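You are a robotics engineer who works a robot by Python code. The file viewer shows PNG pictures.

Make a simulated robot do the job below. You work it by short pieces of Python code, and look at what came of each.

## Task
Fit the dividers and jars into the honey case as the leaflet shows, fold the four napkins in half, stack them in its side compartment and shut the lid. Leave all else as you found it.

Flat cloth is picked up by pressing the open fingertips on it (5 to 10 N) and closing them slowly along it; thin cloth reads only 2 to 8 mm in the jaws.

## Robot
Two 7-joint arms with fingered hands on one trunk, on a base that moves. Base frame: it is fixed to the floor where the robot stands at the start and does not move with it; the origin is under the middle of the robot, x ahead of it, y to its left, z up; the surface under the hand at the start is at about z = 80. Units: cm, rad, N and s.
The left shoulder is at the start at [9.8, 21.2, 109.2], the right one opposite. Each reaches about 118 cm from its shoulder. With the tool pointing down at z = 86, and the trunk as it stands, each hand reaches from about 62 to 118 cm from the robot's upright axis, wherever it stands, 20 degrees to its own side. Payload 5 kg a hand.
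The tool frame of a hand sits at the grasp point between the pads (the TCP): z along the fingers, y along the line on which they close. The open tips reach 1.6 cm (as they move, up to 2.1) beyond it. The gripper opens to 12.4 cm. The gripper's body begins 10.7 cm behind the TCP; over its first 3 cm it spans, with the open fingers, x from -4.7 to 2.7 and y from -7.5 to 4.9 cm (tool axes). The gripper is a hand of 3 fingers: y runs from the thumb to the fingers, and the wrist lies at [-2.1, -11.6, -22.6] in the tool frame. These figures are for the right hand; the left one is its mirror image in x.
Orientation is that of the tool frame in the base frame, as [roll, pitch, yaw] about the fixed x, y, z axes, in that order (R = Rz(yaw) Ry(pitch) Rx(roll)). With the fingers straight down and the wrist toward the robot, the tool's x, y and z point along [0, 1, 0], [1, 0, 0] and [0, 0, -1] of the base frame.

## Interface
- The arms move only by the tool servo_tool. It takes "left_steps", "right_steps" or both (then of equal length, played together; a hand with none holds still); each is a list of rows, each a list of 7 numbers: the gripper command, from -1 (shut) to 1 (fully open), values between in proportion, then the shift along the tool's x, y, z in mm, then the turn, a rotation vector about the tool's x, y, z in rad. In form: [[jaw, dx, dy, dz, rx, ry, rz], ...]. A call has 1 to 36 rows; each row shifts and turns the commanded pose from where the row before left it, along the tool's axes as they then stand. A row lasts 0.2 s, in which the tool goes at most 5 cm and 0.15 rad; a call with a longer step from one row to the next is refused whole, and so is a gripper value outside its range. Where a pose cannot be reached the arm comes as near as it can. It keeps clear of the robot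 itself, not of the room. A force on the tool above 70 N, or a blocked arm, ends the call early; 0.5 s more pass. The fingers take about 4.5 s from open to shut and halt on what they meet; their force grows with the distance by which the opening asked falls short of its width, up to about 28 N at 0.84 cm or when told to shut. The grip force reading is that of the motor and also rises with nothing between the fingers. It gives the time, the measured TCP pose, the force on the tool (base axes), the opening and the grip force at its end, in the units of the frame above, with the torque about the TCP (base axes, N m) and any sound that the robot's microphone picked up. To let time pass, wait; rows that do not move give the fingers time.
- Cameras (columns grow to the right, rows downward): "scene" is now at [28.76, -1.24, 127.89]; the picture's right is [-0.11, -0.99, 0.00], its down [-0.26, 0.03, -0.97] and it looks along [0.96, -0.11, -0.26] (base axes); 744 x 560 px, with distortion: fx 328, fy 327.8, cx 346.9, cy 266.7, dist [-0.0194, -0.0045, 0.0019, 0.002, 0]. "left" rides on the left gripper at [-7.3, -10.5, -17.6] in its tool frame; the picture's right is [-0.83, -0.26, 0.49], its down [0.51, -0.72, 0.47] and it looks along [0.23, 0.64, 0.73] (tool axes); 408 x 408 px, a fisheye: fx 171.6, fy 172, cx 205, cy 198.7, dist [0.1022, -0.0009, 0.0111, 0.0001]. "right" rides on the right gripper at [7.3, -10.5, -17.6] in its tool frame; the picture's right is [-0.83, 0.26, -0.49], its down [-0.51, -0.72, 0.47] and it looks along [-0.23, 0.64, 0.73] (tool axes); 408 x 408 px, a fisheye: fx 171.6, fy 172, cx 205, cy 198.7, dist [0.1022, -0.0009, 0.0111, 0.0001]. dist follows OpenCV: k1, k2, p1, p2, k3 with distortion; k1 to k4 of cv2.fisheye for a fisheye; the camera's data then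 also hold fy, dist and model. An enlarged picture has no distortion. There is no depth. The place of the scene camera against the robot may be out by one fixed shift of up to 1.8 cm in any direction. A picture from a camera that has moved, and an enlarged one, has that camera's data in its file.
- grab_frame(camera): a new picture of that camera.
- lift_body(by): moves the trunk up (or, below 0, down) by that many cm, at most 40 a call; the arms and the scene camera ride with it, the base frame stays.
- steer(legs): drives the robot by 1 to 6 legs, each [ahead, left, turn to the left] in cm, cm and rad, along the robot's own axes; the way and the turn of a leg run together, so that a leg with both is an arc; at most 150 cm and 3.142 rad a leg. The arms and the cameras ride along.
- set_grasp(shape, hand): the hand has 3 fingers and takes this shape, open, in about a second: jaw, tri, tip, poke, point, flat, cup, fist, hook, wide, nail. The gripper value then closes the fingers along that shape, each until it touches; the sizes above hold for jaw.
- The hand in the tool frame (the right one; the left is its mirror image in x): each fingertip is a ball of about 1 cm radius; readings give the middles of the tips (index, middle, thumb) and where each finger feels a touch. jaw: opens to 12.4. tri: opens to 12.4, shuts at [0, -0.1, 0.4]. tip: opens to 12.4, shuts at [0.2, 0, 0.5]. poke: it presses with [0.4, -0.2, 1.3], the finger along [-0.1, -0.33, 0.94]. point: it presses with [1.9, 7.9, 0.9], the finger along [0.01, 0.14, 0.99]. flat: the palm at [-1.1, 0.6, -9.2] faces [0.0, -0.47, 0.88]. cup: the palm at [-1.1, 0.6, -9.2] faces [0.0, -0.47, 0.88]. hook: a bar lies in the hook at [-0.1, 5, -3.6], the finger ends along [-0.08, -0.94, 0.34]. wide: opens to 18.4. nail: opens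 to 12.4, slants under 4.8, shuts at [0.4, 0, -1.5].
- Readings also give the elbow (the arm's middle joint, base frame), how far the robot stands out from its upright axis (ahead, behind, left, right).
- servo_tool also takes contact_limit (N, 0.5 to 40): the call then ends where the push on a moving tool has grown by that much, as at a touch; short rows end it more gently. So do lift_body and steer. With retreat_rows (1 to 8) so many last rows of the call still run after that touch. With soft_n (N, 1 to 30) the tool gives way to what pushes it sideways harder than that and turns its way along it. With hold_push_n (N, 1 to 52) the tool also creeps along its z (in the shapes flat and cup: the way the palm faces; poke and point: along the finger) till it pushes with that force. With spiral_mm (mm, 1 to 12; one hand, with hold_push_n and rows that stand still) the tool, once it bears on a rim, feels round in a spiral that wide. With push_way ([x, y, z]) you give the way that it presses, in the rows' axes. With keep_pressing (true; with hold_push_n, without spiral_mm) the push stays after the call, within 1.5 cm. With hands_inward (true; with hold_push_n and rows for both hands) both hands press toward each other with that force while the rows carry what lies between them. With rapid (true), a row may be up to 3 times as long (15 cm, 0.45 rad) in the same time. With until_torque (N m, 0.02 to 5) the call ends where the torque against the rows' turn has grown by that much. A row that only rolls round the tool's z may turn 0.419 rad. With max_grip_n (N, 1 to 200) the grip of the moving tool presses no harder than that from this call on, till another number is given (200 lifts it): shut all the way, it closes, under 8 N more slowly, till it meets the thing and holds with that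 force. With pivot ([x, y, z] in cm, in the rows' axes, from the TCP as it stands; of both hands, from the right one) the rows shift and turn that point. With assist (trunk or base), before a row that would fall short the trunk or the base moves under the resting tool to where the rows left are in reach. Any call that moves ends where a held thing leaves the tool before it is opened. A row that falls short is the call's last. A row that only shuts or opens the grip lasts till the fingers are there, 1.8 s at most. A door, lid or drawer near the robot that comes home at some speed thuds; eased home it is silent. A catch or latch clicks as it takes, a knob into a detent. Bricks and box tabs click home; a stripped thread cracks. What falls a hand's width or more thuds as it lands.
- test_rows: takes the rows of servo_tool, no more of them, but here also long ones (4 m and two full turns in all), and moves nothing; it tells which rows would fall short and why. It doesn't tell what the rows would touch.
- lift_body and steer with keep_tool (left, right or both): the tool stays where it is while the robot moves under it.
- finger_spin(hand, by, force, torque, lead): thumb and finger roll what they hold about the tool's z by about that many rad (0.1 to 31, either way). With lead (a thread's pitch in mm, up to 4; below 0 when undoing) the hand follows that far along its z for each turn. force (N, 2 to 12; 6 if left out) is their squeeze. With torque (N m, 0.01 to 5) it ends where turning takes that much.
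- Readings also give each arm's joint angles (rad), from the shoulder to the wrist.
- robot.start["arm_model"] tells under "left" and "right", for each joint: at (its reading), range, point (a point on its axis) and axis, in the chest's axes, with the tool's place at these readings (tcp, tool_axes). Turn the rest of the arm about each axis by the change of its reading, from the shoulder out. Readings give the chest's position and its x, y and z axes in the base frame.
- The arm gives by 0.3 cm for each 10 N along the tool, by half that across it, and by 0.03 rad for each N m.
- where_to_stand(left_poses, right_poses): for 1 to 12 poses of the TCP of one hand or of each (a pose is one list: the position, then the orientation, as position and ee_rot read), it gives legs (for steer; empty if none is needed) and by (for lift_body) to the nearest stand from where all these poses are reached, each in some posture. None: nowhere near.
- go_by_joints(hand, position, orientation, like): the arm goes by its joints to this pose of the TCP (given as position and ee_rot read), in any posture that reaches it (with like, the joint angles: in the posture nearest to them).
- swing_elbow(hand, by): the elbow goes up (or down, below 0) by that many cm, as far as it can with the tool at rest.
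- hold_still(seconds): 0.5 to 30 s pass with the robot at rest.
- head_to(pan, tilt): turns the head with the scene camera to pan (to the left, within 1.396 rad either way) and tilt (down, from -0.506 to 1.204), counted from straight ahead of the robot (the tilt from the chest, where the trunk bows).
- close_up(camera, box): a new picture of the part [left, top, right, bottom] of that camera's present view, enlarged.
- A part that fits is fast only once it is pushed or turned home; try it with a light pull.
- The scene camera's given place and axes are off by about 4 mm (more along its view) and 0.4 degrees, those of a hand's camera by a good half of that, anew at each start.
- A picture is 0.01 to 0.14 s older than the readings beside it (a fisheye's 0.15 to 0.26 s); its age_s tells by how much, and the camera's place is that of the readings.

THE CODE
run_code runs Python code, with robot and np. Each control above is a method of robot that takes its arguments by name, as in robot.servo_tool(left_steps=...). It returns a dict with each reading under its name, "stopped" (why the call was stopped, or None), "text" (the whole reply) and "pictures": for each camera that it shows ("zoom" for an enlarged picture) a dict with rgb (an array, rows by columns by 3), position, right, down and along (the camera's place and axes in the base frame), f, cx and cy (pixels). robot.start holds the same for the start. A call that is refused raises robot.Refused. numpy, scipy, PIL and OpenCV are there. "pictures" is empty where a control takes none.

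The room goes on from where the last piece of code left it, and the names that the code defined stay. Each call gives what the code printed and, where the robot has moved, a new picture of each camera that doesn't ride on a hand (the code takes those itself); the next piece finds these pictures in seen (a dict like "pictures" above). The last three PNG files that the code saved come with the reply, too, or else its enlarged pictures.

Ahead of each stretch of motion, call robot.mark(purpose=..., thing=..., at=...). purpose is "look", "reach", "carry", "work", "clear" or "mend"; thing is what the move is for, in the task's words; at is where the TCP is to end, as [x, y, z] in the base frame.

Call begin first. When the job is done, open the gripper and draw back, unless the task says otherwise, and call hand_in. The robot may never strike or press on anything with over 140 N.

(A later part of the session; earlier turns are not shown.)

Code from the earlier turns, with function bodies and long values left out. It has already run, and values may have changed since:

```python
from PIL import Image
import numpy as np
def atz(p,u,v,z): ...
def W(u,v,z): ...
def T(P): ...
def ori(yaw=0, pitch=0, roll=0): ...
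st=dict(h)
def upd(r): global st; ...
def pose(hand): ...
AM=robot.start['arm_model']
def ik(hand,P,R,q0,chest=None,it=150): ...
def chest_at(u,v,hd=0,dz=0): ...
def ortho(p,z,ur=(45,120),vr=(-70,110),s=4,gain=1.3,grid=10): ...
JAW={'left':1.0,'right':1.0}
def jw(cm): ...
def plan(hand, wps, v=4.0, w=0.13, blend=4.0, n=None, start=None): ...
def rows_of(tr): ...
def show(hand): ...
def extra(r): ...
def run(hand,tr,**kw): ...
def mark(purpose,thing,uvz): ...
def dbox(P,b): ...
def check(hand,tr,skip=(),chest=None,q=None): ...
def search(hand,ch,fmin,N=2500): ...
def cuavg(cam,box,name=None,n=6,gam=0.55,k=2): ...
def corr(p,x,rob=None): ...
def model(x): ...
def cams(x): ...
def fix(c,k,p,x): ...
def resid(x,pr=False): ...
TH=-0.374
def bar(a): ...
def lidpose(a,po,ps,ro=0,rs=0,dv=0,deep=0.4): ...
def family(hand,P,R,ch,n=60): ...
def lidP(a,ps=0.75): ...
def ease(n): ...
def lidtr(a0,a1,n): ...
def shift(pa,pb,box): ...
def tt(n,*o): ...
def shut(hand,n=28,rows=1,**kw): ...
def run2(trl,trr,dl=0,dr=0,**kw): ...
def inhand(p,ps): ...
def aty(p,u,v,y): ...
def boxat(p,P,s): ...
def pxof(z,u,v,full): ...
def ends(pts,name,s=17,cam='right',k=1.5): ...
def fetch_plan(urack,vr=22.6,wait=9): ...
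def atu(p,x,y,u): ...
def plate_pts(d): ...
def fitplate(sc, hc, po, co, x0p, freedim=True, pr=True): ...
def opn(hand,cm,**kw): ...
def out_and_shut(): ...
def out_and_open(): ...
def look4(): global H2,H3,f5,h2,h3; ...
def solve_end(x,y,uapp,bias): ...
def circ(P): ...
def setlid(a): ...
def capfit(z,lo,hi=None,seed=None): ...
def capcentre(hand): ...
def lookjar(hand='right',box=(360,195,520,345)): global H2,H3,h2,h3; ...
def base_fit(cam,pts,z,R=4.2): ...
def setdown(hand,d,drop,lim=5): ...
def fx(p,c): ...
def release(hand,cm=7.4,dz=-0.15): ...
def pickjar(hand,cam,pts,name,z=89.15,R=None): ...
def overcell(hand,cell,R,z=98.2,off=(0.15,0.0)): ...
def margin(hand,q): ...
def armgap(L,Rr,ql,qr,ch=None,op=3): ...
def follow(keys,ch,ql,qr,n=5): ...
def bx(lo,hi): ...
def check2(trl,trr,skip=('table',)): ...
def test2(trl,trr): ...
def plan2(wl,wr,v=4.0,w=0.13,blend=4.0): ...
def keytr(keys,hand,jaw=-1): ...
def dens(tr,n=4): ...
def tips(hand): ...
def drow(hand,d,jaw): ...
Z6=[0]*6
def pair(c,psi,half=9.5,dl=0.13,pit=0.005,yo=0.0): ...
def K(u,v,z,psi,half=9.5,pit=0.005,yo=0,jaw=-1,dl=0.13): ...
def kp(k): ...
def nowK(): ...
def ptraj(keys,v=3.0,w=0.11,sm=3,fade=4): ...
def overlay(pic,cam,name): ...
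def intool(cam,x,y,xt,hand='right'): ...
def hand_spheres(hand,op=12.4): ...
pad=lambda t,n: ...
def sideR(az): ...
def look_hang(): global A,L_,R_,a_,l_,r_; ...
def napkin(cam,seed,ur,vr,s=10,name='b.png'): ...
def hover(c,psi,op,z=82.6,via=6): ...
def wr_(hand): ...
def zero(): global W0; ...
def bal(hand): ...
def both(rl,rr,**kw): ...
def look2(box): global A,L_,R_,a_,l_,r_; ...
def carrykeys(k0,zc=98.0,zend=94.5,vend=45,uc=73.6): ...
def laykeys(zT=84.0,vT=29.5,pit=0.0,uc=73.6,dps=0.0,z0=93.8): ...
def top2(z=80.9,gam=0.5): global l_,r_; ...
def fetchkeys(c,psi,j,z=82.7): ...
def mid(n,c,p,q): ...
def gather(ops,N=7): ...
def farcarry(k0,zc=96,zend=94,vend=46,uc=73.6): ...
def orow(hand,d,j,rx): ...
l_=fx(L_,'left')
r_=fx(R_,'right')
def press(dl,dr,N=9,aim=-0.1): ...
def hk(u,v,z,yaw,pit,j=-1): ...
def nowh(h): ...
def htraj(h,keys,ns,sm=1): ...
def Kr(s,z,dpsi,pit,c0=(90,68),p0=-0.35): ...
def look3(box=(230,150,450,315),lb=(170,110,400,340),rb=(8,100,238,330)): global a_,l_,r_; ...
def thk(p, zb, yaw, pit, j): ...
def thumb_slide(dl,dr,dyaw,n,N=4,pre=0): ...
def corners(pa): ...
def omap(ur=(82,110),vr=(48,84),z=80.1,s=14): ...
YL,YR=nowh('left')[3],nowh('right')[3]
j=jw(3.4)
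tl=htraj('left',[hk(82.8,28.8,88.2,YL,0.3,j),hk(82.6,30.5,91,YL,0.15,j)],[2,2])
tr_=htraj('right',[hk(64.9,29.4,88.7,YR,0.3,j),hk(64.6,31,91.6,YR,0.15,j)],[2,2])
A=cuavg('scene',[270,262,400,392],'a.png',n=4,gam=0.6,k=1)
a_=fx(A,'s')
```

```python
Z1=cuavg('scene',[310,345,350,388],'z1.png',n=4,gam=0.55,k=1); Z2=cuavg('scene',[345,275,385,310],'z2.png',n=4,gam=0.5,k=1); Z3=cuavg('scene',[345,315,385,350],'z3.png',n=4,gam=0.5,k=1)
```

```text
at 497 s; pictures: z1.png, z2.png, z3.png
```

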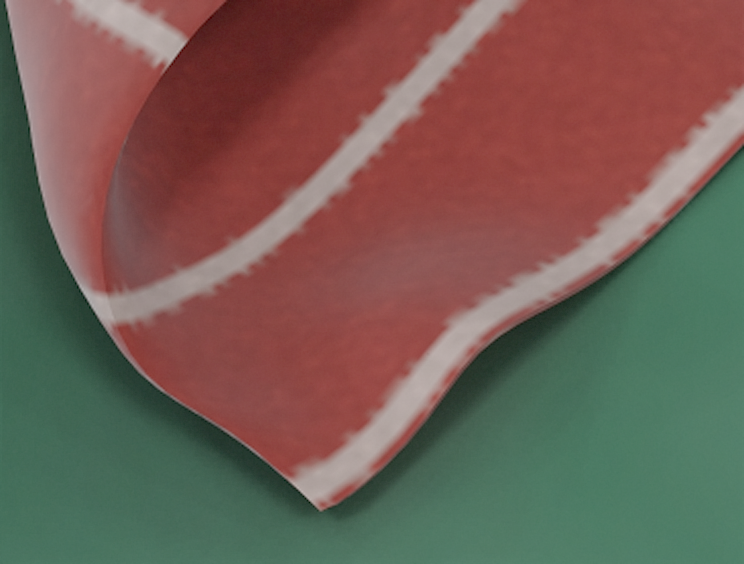

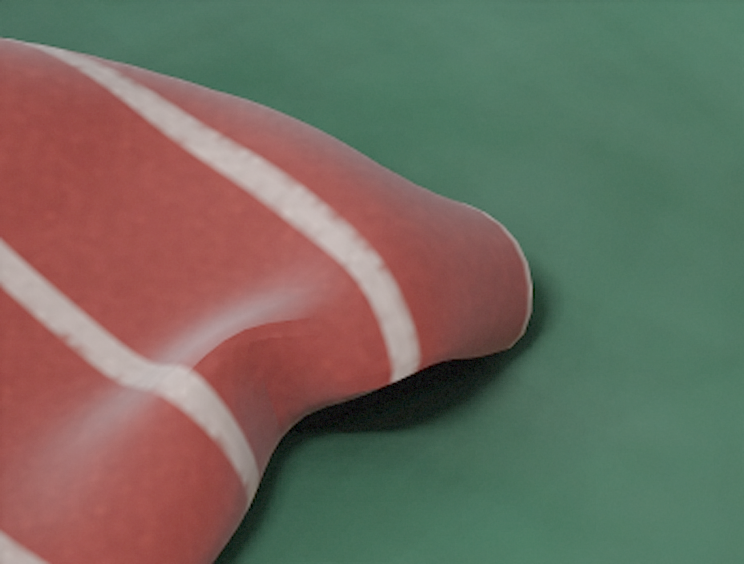

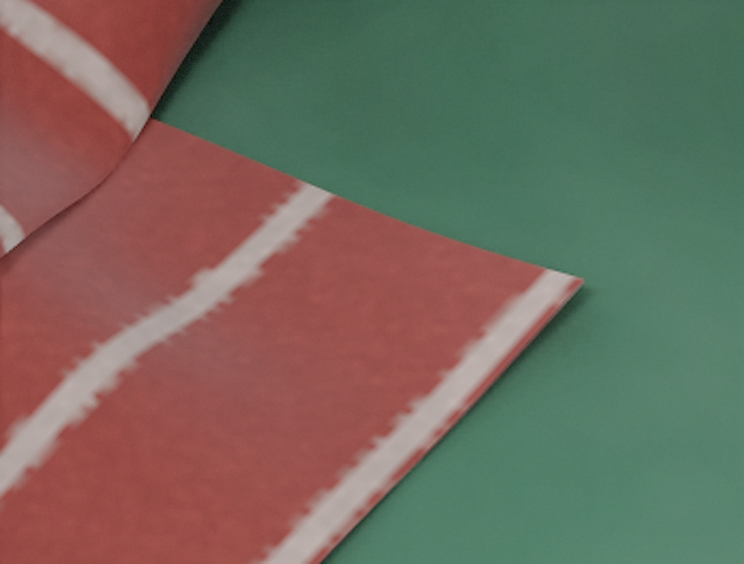

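```python
print(T([*st['robot x, y, heading'][:2],0]),st['robot x, y, heading'][2]-TH, np.round(AM['left']['range'],2).tolist(), np.round(AM['right']['range'],2).tolist())
def seq(h,keys,chest,q=None,n=6):
    q=np.array(st[h+'_joint angles']) if q is None else q; out=[]
    for a,b in zip(keys[:-1],keys[1:]):
        e=0
        for s in np.linspace(0,1,n+1)[1:]:
            k=a+(b-a)*s; q,e1,e2=ik(h,W(*k[:3]),ori(k[3],k[4]),q,chest); e=max(e,e1+30*e2)
        print('  ',h,b[:5],'err %.2f'%e,q.round(2))
    return q
for su,sv in ((5.7,58.6),(-4,58.6),(-7,62)):
    ch=chest_at(su,sv); print(su,sv); d=np.array([su-5.7,sv-58.6,0,0,0,0])
    seq('left',[nowh('left')+d,hk(76,55,95,-2.0,0),hk(74,59.7,81.4,-2.35,0),hk(70.5,71.5,91,-1.4,0),hk(66.5,84,82.5,-0.45,0)],ch)
    seq('right',[nowh('right')+d,hk(62,42,98,-1.0,0),hk(59.5,67,82,-0.4,0)],ch)
```

```text
[ 5.7  58.64  0.  ] 0.0030000000000000027 [[-1.15, 2.97], [-0.4, 2.57], [-2.57, 2.57], [0.03, 2.51], [-2.86, 2.86], [-2.01, 2.01], [-3.0, 3.0]] [[-1.15, 2.97], [-0.4, 2.57], [-2.57, 2.57], [0.03, 2.51], [-2.86, 2.86], [-2.01, 2.01], [-3.0, 3.0]]
5.7 58.6
   left [76. 55. 95. -2.  0.] err 0.00 [ 2.27  0.54 -1.5   1.6   2.16 -1.3  -0.98]
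   left [74.   59.7  81.4  -2.35  0.  ] err 0.00 [ 2.1   0.56 -1.55  1.59  2.12 -1.4  -1.39]
   left [70.5 71.5 91.  -1.4  0. ] err 0.00 [ 2.28  1.01 -1.58  2.01  1.92 -1.02 -0.47]
   left [66.5  84.   82.5  -0.45  0.  ] err 0.00 [ 2.25  1.35 -1.74  2.33  1.11 -0.94  0.68]
   right [62. 42. 98. -1.  0.] err 0.00 [ 2.83  0.73 -1.94  2.35 -1.57  1.83 -0.66]
   right [59.5 67.  82.  -0.4  0. ] err 0.00 [ 2.54  0.19 -1.96  2.26 -1.92  1.61 -0.66]
-4 58.6
   left [76. 55. 95. -2.  0.] err 0.00 [ 2.26  0.4  -1.48  1.25  2.18 -1.42 -1.16]
   left [74.   59.7  81.4  -2.35  0.  ] err 0.00 [ 2.11  0.42 -1.53  1.24  2.13 -1.53 -1.55]
   left [70.5 71.5 91.  -1.4  0. ] err 0.00 [ 2.26  0.88 -1.56  1.74  1.98 -1.07 -0.62]
   left [66.5  84.   82.5  -0.45  0.  ] err 0.00 [ 2.28  1.19 -1.76  2.09  1.2  -0.89  0.59]
   right [62. 42. 98. -1.  0.] err 0.00 [ 2.78  0.69 -1.97  2.13 -1.67  1.78 -0.83]
   right [59.5 67.  82.  -0.4  0. ] err 0.00 [ 2.52  0.24 -1.99  2.07 -1.97  1.53 -0.87]
-7 62
   left [76. 55. 95. -2.  0.] err 0.00 [ 2.26  0.29 -1.48  1.09  2.17 -1.45 -1.2 ]
   left [74.   59.7  81.4  -2.35  0.  ] err 0.00 [ 2.11  0.31 -1.52  1.08  2.13 -1.56 -1.59]
   left [70.5 71.5 91.  -1.4  0. ] err 0.00 [ 2.26  0.78 -1.57  1.65  1.98 -1.07 -0.62]
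   left [66.5  84.   82.5  -0.45  0.  ] err 0.01 [ 2.31  1.09 -1.8   2.03  1.19 -0.88  0.64]
   right [62. 42. 98. -1.  0.] err 0.00 [ 2.78  0.73 -2.01  2.07 -1.72  1.75 -0.93]
   right [59.5 67.  82.  -0.4  0. ] err 0.00 [ 2.52  0.32 -2.01  2.06 -2.    1.49 -0.95]
at 497 s; pictures: none, as the robot has not moved
```

```python
j=jw(5)
def longrows(h,keys):
    tr=[(*pose(h),JAW[h])]+[(W(*k[:3]),ori(k[3],k[4]),float(k[5])) for k in keys]; return rows_of(tr)
kl=[hk(80,45,97,-1.8,0,j),hk(76,55,93,-2.2,0,j),hk(74,59.7,81.4,-2.35,0,j),hk(70.5,71.5,91,-1.4,0,j),hk(66.5,84,82.5,-0.45,0,j),hk(66.5,84,82.5,-0.45,0,j),hk(66.5,84,82.5,-0.45,0,j),hk(70,82,97,-0.6,0,j)]
kr=[hk(63,33,97,-1.2,0,j),hk(63,35,98,-1.0,0,j),hk(63,35,98,-1.0,0,j),hk(63,40,98,-0.8,0,j),hk(62,50,95,-0.5,0,j),hk(60,66,87,-0.3,0,j),hk(59.5,67,82,-0.3,0,j),hk(62,66,97,-0.35,0,j)]
print(robot.test_rows(left_steps=longrows('left',kl),right_steps=longrows('right',kr))['text'])
```

```text
every row is in reach
left fingertips at the last pose, as now bent (base frame): [[96.3, 47.9, 96.5], [98.4, 49.3, 96.5], [94.0, 53.0, 96.6]]
right fingertips at the last pose, as now bent (base frame): [[84.2, 37.7, 96.4], [82.7, 35.8, 96.4], [79.6, 40.7, 96.5]]
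at 497 s; pictures: scene
```

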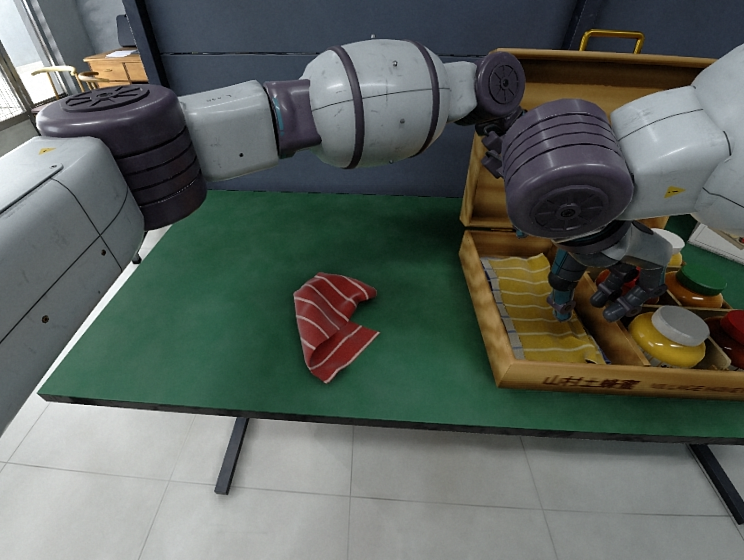

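```python
j=jw(5)
tl=plan('left',[((81.5,33,94.5),ori(-1.65,0.05),j),((80,48,95),ori(-1.95,0),j),((74.5,59,91),ori(-2.35,0),j),((73.9,59.6,86.5),ori(-2.4,-0.02),j)],v=4,w=0.13,blend=4)
tr_=[(*pose('right'),JAW['right'])]*len(tl); check2(tl,tr_)
mark('mend','red napkin',(73.9,59.6,81.4)); run('left',tl)
a_=fx(cuavg('scene',[270,262,400,392],'a.png',n=2,gam=0.6,k=1),'s'); l_=fx(cuavg('left',[150,120,408,378],'l.png',n=3,gam=0.55,k=2),'left')
Image.fromarray(np.hstack([ortho(p,81,(52,84),(52,78),s=19,gain=1.0,grid=2) for p in (a_,l_)])).save('o.png')
```

```text
12 rows; ik err 0.04 {'lid': 4.8, 'wR': 5.6} q [ 2.16  0.54 -1.52  1.59  2.15 -1.47 -1.38]
12 rows; ik err 0.00 {'wF': 5.9} q [ 2.76  0.82 -2.14  2.29 -1.69  1.95 -0.44]
arm gap 2.1
  > left joints allow a turn about the tool's z of: [1.92, -3.316]
left t 500.9 uvz [74.2  59.59 86.42] y [-0.74 -0.67 -0.01] z [ 0.01  0.01 -1.  ] F [-0.77 -1.05  0.3 ] Tq [ 0.18 -0.14 -0.03] open 4.73 grip 0.0 elbow [ 58.24 101.49 107.6 ] q [ 2.15  0.53 -1.51  1.57  2.15 -1.49 -1.39] stop None
at 501 s; pictures: scene, a.png, l.png, o.png
```

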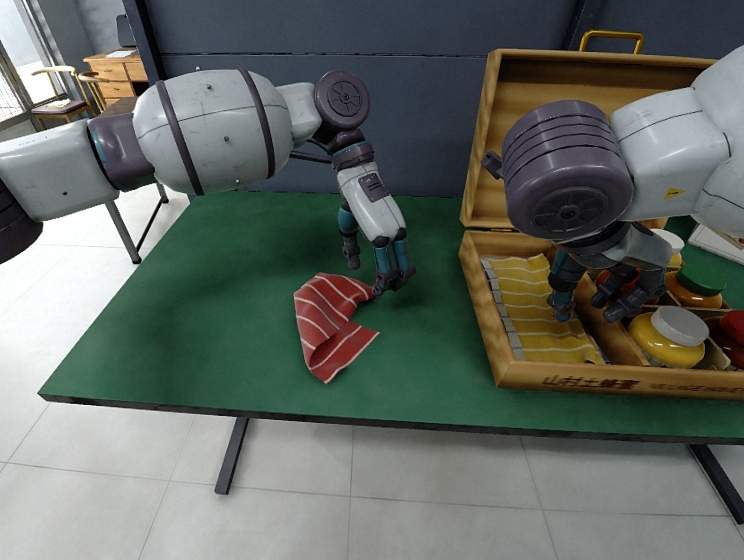

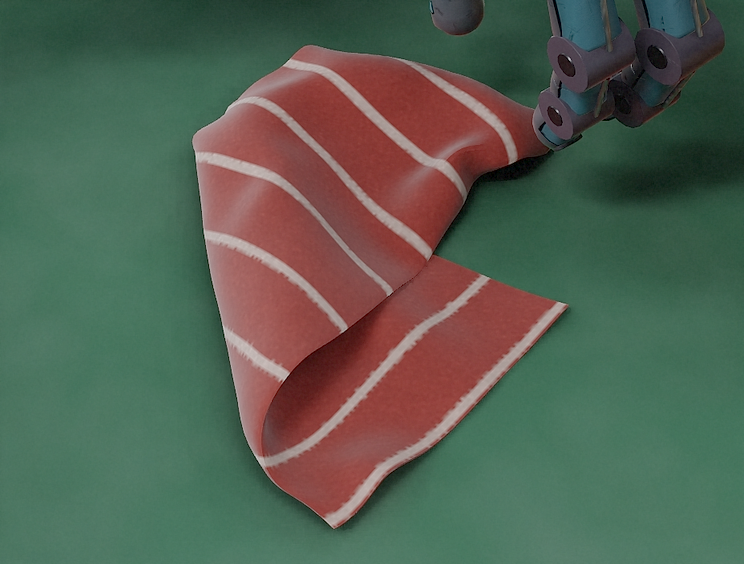

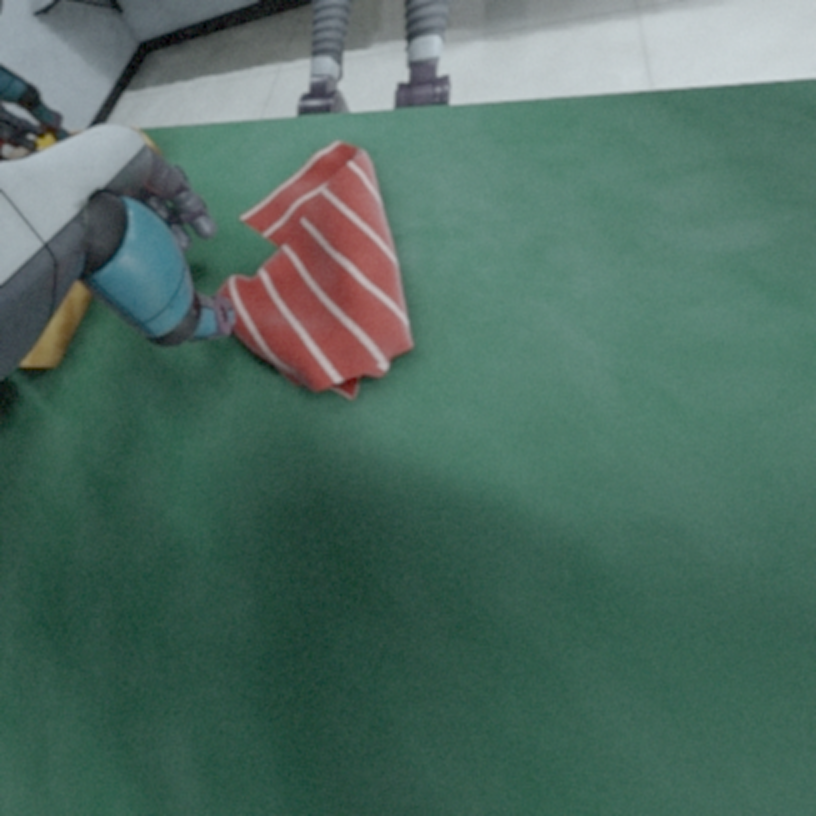

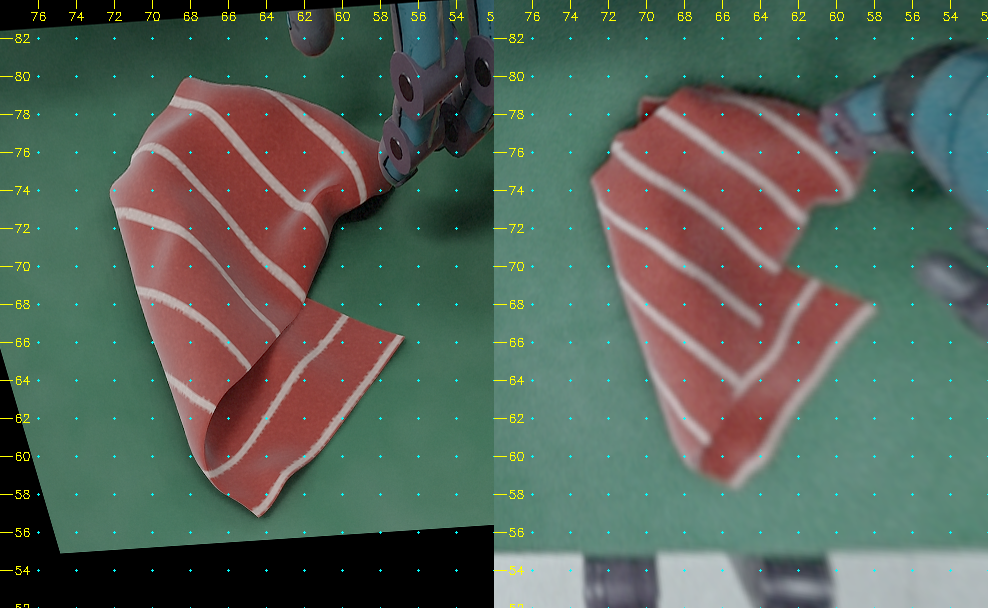

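```python
j=jw(4.7)
tl=htraj('left',[hk(74.1,60.1,84.2,-2.4,-0.025,j),hk(74.1,60.1,82.1,-2.4,-0.025,j)],[2,2]); run('left',tl)
zero(); r=upd(robot.servo_tool(left_steps=[[j]+Z6]*5,hold_push_n=5)); extra(r); show('left'); print(bal('left'))
a_=fx(cuavg('scene',[320,255,410,325],'a.png',n=2,gam=0.55,k=1),'s'); l_=fx(cuavg('left',[170,150,300,280],'l.png',n=3,gam=0.5,k=2),'left')
```

```text
> left joints allow a turn about the tool's z of: [1.92, -3.491]
left t 502.2 uvz [74.07 60.15 82.09] y [-0.74 -0.68 -0.03] z [ 0.02  0.02 -1.  ] F [-0.86 -1.09  0.1 ] Tq [ 0.18 -0.14 -0.02] open 4.69 grip 0.0 elbow [ 57.9 102.1 105.7] q [ 2.11  0.55 -1.54  1.58  2.11 -1.44 -1.41] stop None
  > left_mean force: [-0.85, -0.72, 0.67]
  > left_touch: [[-1.43, 3.54, 1.63], -, -]
  > right_mean force: [-0.16, -0.27, -0.36]
  > left joints allow a turn about the tool's z of: [1.92, -3.665]
left t 503.4 uvz [74.07 60.2  81.36] y [-0.74 -0.68 -0.03] z [ 0.02  0.02 -1.  ] F [-0.6  -0.66  5.7 ] Tq [ 0.14  0.05 -0.01] open 4.69 grip 0.0 elbow [ 57.82 102.09 105.31] q [ 2.1   0.55 -1.54  1.58  2.1  -1.44 -1.42] stop None
(np.float64(5.585610380343444), np.float64(-0.1765533543658543))
at 503 s; pictures: scene, a.png, l.png
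```

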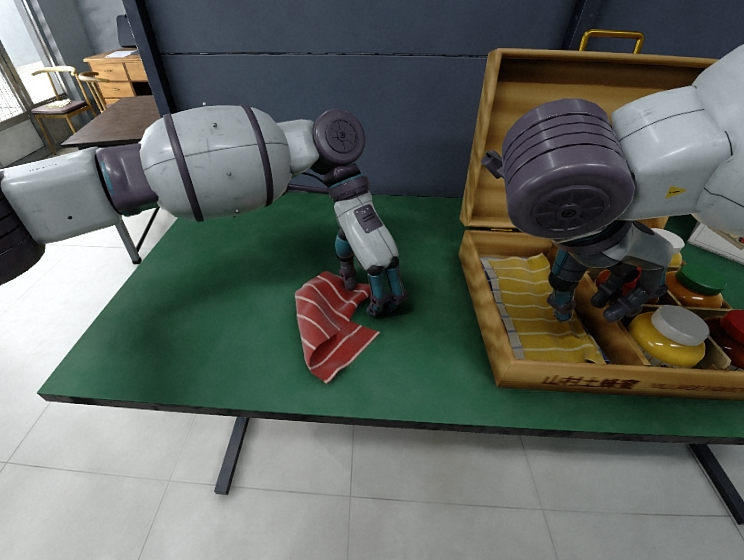

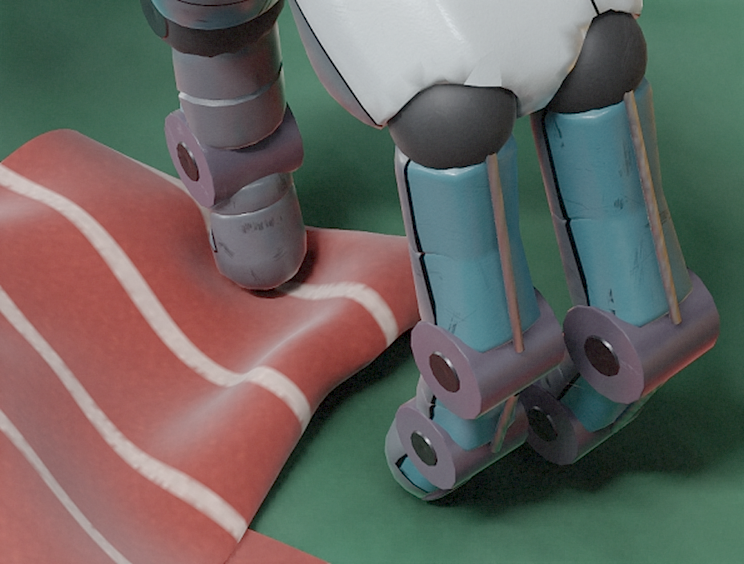

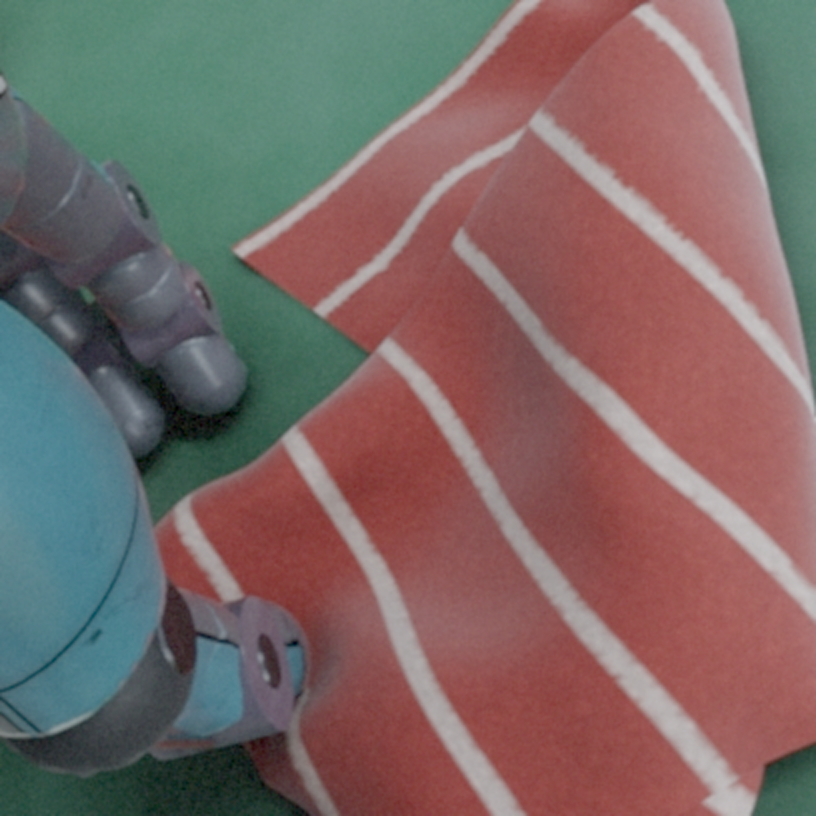

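```python
r=upd(robot.servo_tool(left_steps=[[-1]+Z6]*2,hold_push_n=5,max_grip_n=20)); JAW['left']=-1; extra(r); show('left')
mark('mend','red napkin',(66.5,84,82.5))
tl=htraj('left',[hk(73.8,61.2,85.5,-2.35,0),hk(72.6,65,89.8,-2.0,0),hk(70.6,71.5,92,-1.45,0)],[2,3,5]); check('left',tl,('table',)); run('left',tl,max_grip_n=20)
a_=fx(cuavg('scene',[240,230,420,400],'a.png',n=2,gam=0.6,k=1),'s'); l_=fx(cuavg('left',[150,120,350,320],'l.png',n=3,gam=0.55,k=2),'left')
```

```text
> left_mean force: [-1.33, -1.28, 4.11]
  > left_touch: [[-0.67, 0.97, 1.69], -, -]
  > right_mean force: [-0.15, -0.29, -0.34]
  > left joints allow a turn about the tool's z of: [1.92, -3.665]
left t 506.4 uvz [74.08 60.16 81.31] y [-0.74 -0.68 -0.03] z [ 0.02  0.02 -1.  ] F [-0.67 -0.48  3.8 ] Tq [ 0.16 -0.05 -0.05] open 0.0 grip 19.9 elbow [ 57.81 102.06 105.21] q [ 2.1   0.55 -1.54  1.58  2.1  -1.44 -1.42] stop None
10 rows; ik err 0.00 {} q [ 2.27  0.99 -1.55  1.99  1.95 -1.06 -0.53]
  > left joints allow a turn about the tool's z of: [2.793, -3.142]
left t 509.0 uvz [70.53 71.5  91.91] y [ 0.12 -0.99 -0.  ] z [-0.  0. -1.] F [-0.19 -1.15  0.2 ] Tq [ 0.25 -0.05 -0.01] open 0.0 grip 19.9 elbow [ 44.48 118.22 111.09] q [ 2.26  0.99 -1.53  1.99  1.94 -1.07 -0.52] stop None
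at 510 s; pictures: scene, a.png, l.png
```

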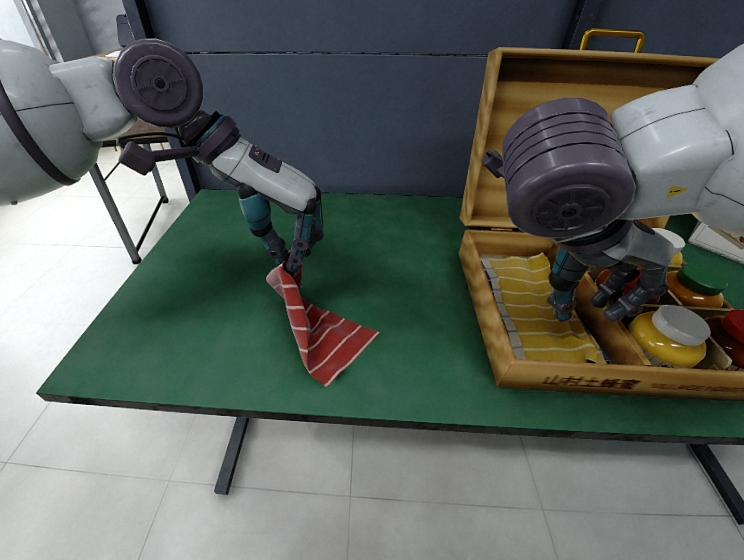

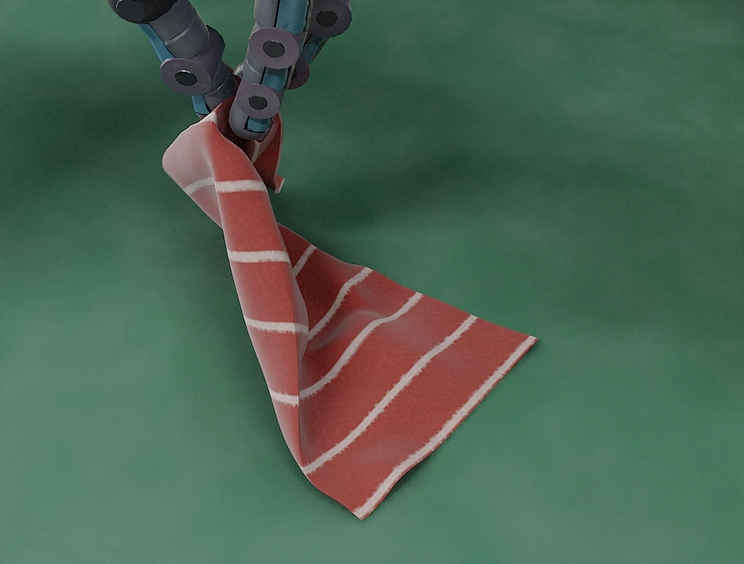

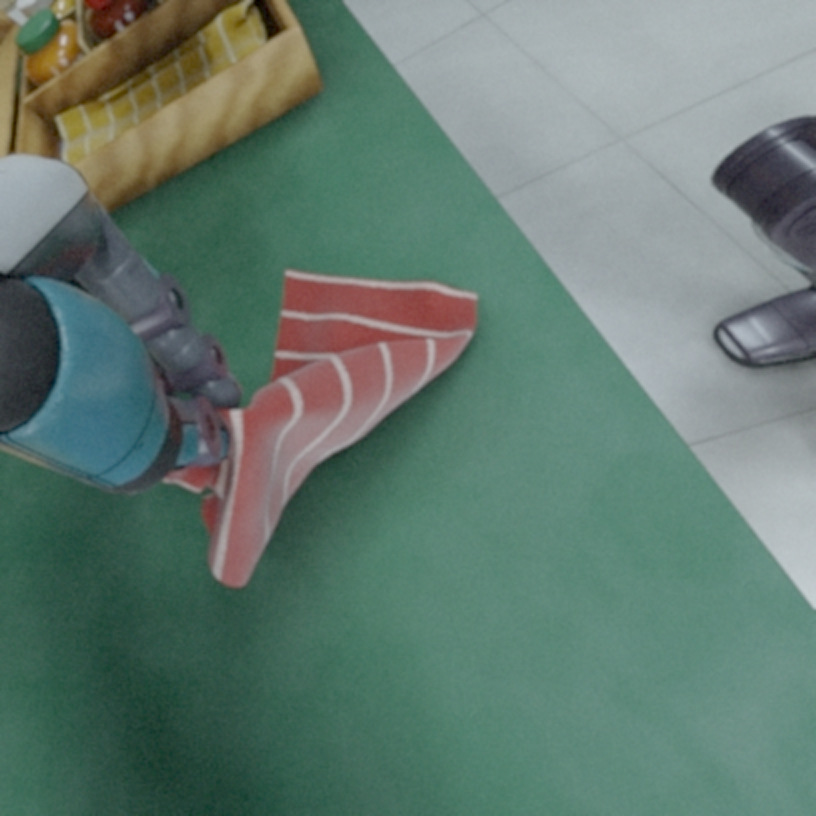

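```python
j=jw(4.7)
tl=htraj('left',[hk(69.3,76.5,92.5,-1.0,0),hk(68,81,91.5,-0.55,0)],[4,5])
tr_=htraj('right',[hk(64,36,95.5,-1.15,0.05,j),hk(62,50,94,-0.6,0,j)],[3,6])
check2(tl,tr_); run2(tl,tr_,max_grip_n=20)
def lookr(box=(220,230,420,400),lb=(150,120,380,350),rb=(0,90,230,320)):
    global a_,l_,r_
    a_=fx(cuavg('scene',box,'a.png',n=1,gam=0.6,k=1),'s'); l_=fx(cuavg('left',lb,'l.png',n=2,gam=0.55,k=2),'left'); r_=fx(cuavg('right',rb,'r.png',n=1,gam=0.55,k=2),'right')
lookr()
```

```text
9 rows; ik err 0.00 {} q [ 2.36  1.25 -1.62  2.28  1.35 -1.04  0.55]
9 rows; ik err 0.00 {'wF': 5.8} q [ 2.75  0.63 -1.93  2.4  -1.76  1.67 -0.84]
arm gap 14.0
  > left joints allow a turn about the tool's z of: [3.491, -2.269]
  > right joints allow a turn about the tool's z of: [4.363, -1.571]
left t 516.6 uvz [68.06 80.93 91.5 ] y [ 0.85 -0.52  0.  ] z [ 0.  0. -1.] F [-0.6 -1.2  0. ] Tq [ 0.19 -0.09  0.1 ] open 0.0 grip 19.9 elbow [ 33.29 124.56 111.71] q [ 2.34  1.25 -1.61  2.28  1.34 -1.05  0.56] stop None
right t 516.6 uvz [62.1  50.02 93.94] y [ 0.83 -0.56 -0.  ] z [-0. -0. -1.] F [ 0.11 -0.28 -0.4 ] Tq [ 0.05 -0.    0.02] open 4.62 grip 0.0 elbow [ 51.01  12.38 129.29] q [ 2.74  0.63 -1.92  2.4  -1.76  1.68 -0.85] stop None
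at 518 s; pictures: scene, a.png, l.png, r.png
```

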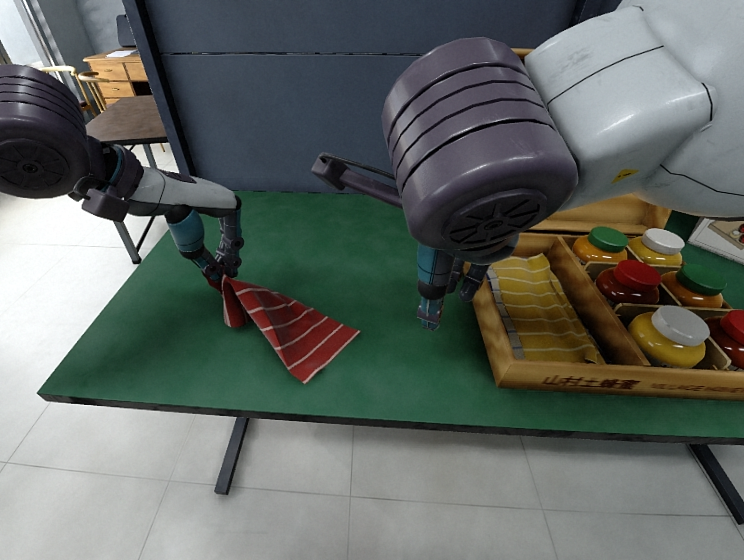

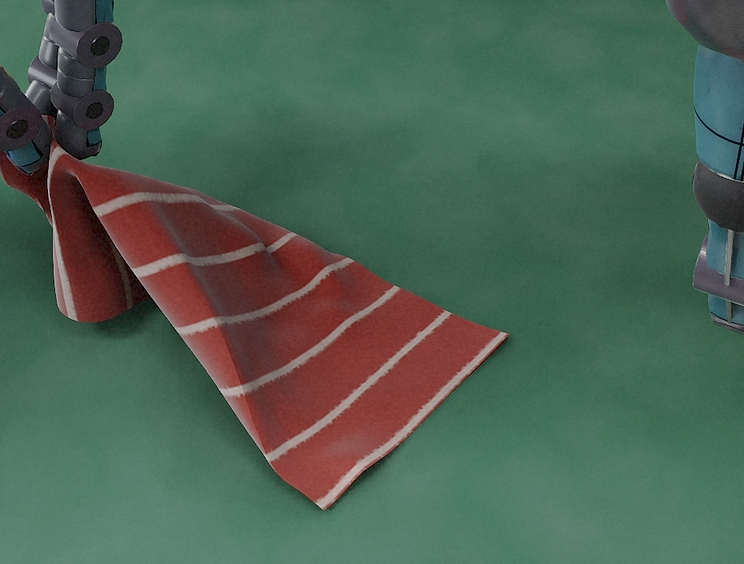

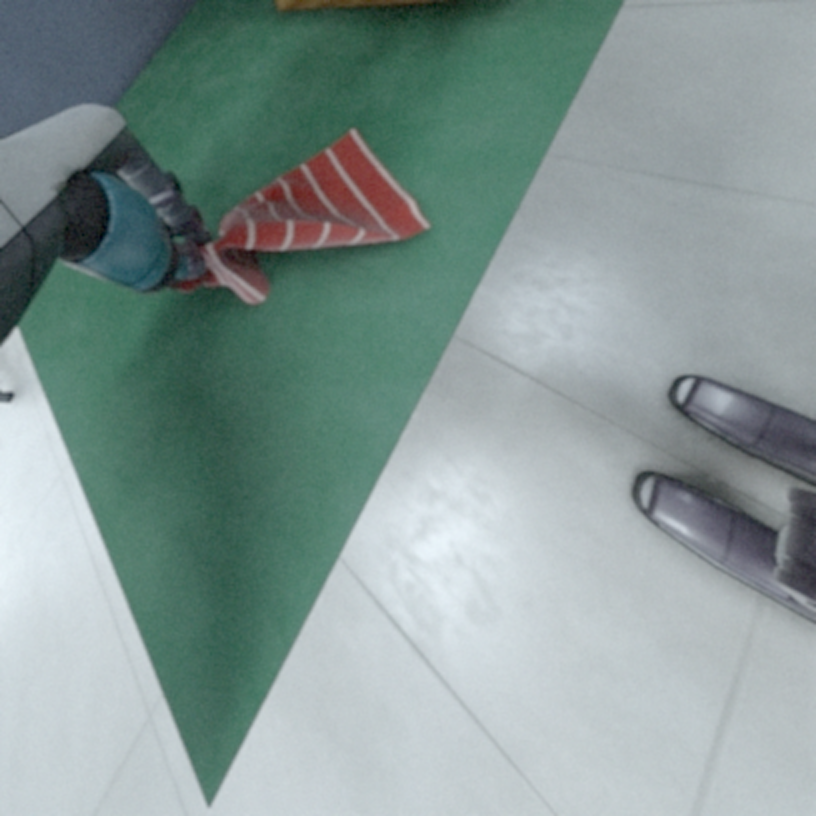

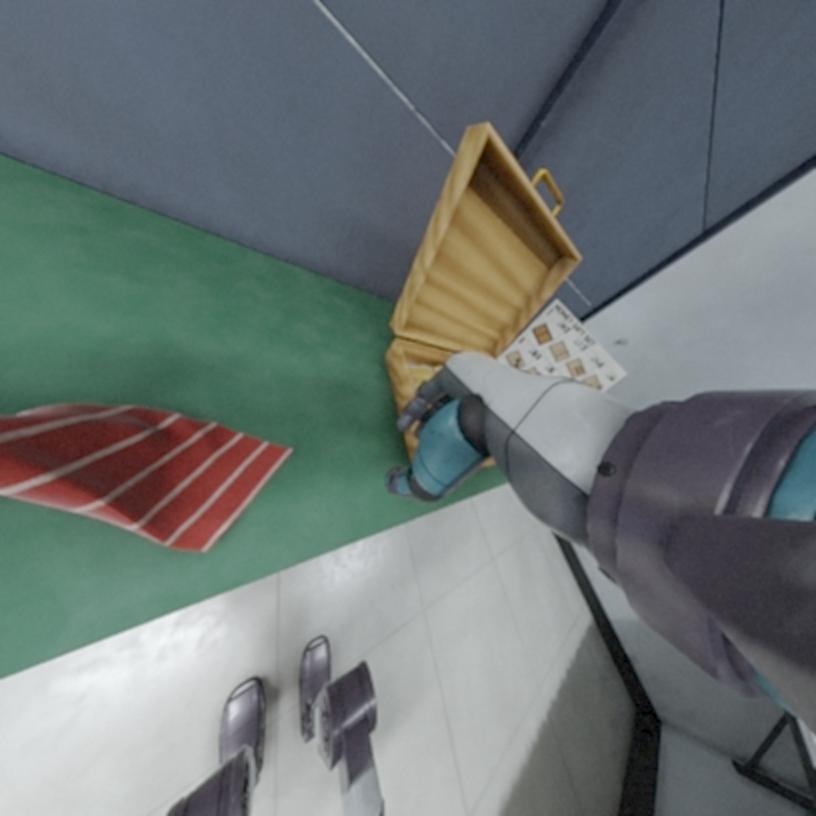

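```python
Z1=cuavg('scene',[275,325,365,392],'z1.png',n=3,gam=0.55,k=1); z1=fx(Z1,'s')
Z2=cuavg('right',[0,170,100,270],'z2.png',n=3,gam=0.55,k=2); z2=fx(Z2,'right')
Z3=cuavg('scene',[195,260,295,340],'z3.png',n=3,gam=0.5,k=1); z3=fx(Z3,'s')
```

```text
at 523 s; pictures: z1.png, z2.png, z3.png
```

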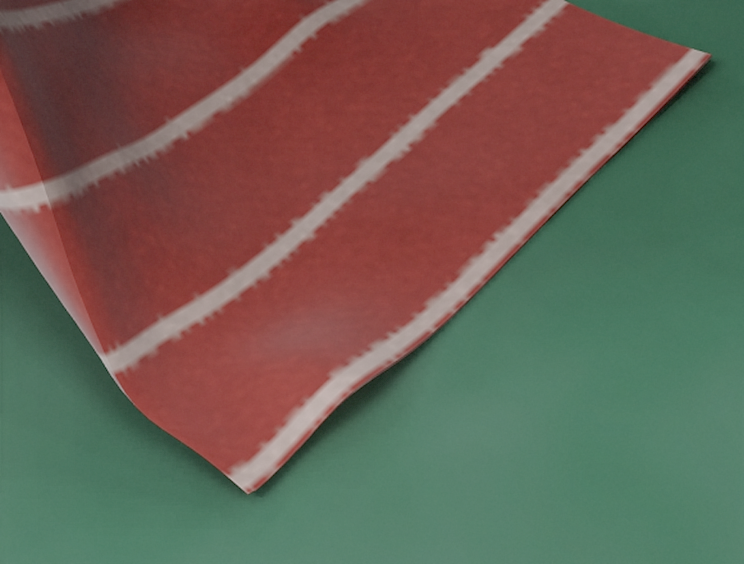

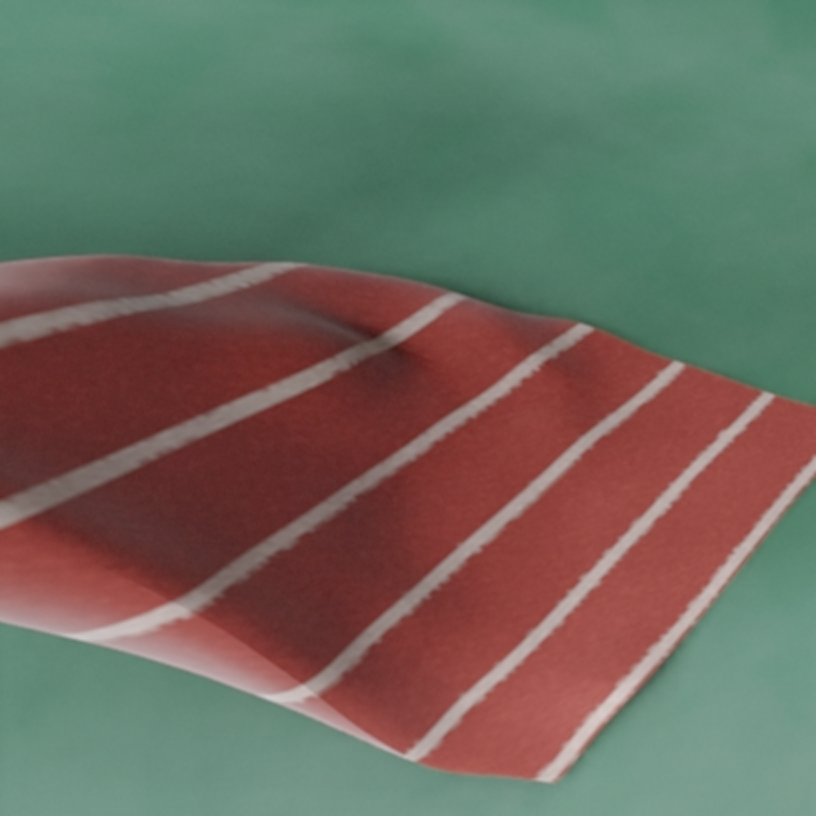

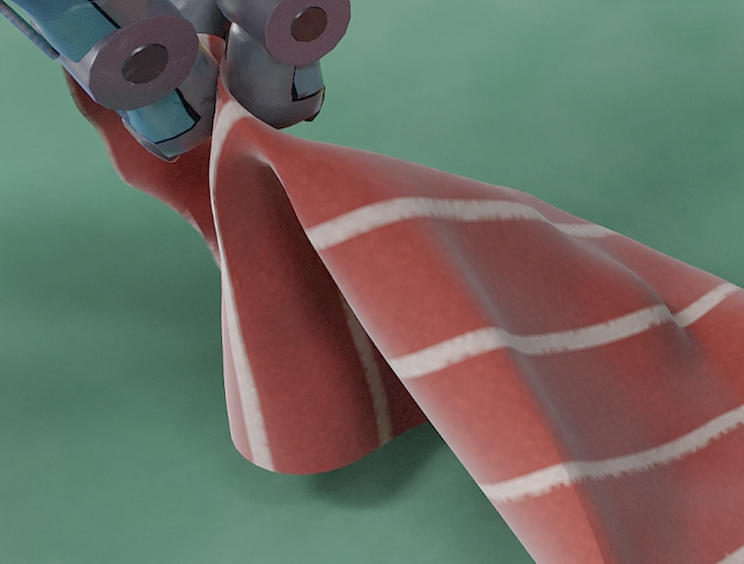

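```python
E1=tt('E1',(z1,250,492),(z2,555,782)); S2=tt('S2',(z1,108,362),(z2,413,753)); S3=tt('S3',(z1,50,195),(z2,310,690))
print(T(atz(z1,711,55,80.1)),T(atz(z1,250,492,80.1)),T(atz(z2,555,782,80.1)))
P=S2+(S3-S2)*0.3; print(P)
```

```text
E1 [57.28 67.49 79.67] [0.05, 0.05]
S2 [58.92 70.16 80.85] [0.1, 0.1]
S3 [60.72 71.35 83.2 ] [0.04, 0.04]
[67.   59.79 80.1 ] [57.05 67.47 80.1 ] [57.28 67.36 80.1 ]
[59.46 70.51 81.55]
at 523 s; pictures: none, as the robot has not moved
```

```python
j=jw(4.7); k=nowh('left')
tl=htraj('left',[hk(*k[:3],-0.8,0),hk(*k[:3],-0.8,0),hk(*k[:3],-0.8,0)],[5,3,2])
tr_=htraj('right',[hk(59.8,67.5,90.5,-0.55,0.02,j),hk(59.45,70.3,86,-0.55,0.03,j),hk(59.45,70.3,82.7,-0.55,0.03,j)],[5,3,2])
check2(tl,tr_); test2(tl,tr_)
```

```text
10 rows; ik err 0.04 {} q [ 2.32  1.26 -1.6   2.22  1.55 -0.98  0.19]
10 rows; ik err 0.04 {} q [ 2.55  0.08 -1.94  2.17 -1.81  1.68 -0.52]
arm gap -0.3
every row is in reach
left fingertips at the last pose, as now bent (base frame): [[92.1, 49.6, 90.9], [94.5, 50.7, 91.0], [92.7, 51.3, 91.1]]
right fingertips at the last pose, as now bent (base frame): [[83.6, 41.5, 82.2], [81.7, 40.1, 82.2], [78.9, 46.4, 82.1]]
at 527 s; pictures: scene
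```

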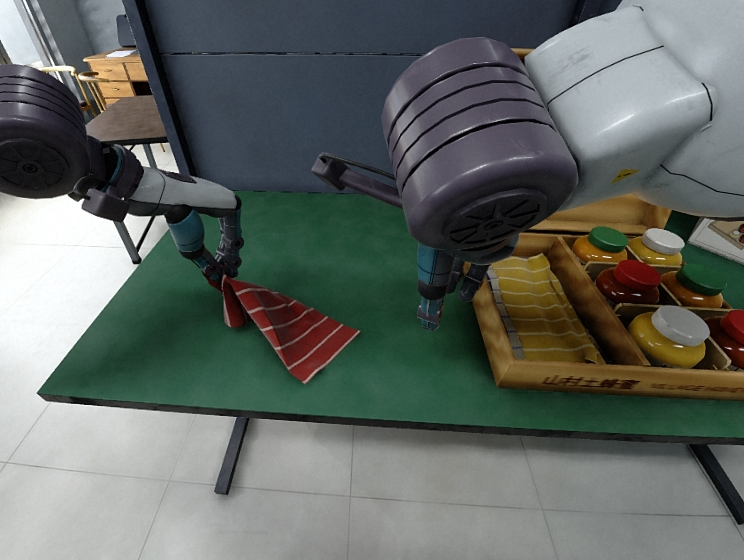

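```python
def gaps(trl,trr):
    ql=np.array(st['left_joint angles']); qr=np.array(st['right_joint angles']); g=[]
    for A_,B_ in zip(trl,trr):
        ql=ik('left',A_[0],A_[1],ql)[0]; qr=ik('right',B_[0],B_[1],qr)[0]; g.append(armgap(A_[:2],B_[:2],ql,qr,None,(A_[2]+1)*6.19))
    return np.round(g,1)
tl=htraj('left',[hk(*k[:3],-1.0,0),hk(*k[:3],-1.0,0),hk(*k[:3],-1.0,0)],[5,3,2])
tr_=htraj('right',[hk(59.8,66.5,89.5,-0.5,0.02,j),hk(59.45,70.3,86,-0.5,0.03,j),hk(59.45,70.3,82.7,-0.5,0.03,j)],[5,3,2])
g=gaps(tl,tr_); print(g)
if g.min()>1.2:
    mark('mend','red napkin',(59.45,70.3,82)); run2(tl,tr_,max_grip_n=20)
    zero(); r=upd(robot.servo_tool(right_steps=[[j]+Z6]*5,hold_push_n=5)); extra(r); show('right'); print(bal('right'))
    lookr(box=(240,280,400,400),lb=(190,130,340,280),rb=(30,130,220,320))
```

```text
[13.9 11.6  9.5  7.3  5.4  3.9  3.1  2.8  3.2  4.3  5.7]
  > left joints allow a turn about the tool's z of: [3.142, -2.967]
  > right joints allow a turn about the tool's z of: [1.222, -1.92]
left t 529.6 uvz [68.07 80.98 91.45] y [ 0.54 -0.84  0.  ] z [-0.01 -0.   -1.  ] F [-0.64 -1.11  0.1 ] Tq [ 0.18 -0.1   0.09] open 0.0 grip 19.8 elbow [ 33.69 124.41 111.4 ] q [ 2.32  1.25 -1.6   2.15  1.72 -0.98 -0.11] stop None
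right t 529.6 uvz [59.46 70.18 82.59] y [ 0.88 -0.48  0.03] z [ 0.03 -0.01 -1.  ] F [-0.39 -0.37  0.  ] Tq [ 0.06 -0.05  0.04] open 4.62 grip 0.1 elbow [ 61.12  36.66 124.31] q [ 2.54  0.1  -1.94  2.19 -1.85  1.67 -0.56] stop None
  > left_mean force: [-0.93, -0.65, 0.33]
  > right_mean force: [-0.16, -0.19, 0.29]
  > right_touch: [-, -, [0.5, -3.91, 1.63]]
  > right joints allow a turn about the tool's z of: [1.222, -1.92]
right t 530.9 uvz [59.43 70.23 81.91] y [ 0.88 -0.48  0.03] z [ 0.03 -0.01 -1.  ] F [ 0.29 -0.74  3.1 ] Tq [0.15 0.16 0.04] open 4.62 grip 0.0 elbow [ 61.27  36.84 123.8 ] q [ 2.53  0.09 -1.95  2.19 -1.86  1.66 -0.56] stop None
(np.float64(3.0763981797374647), np.float64(0.23931873959667638))
at 532 s; pictures: scene, a.png, l.png, r.png
```

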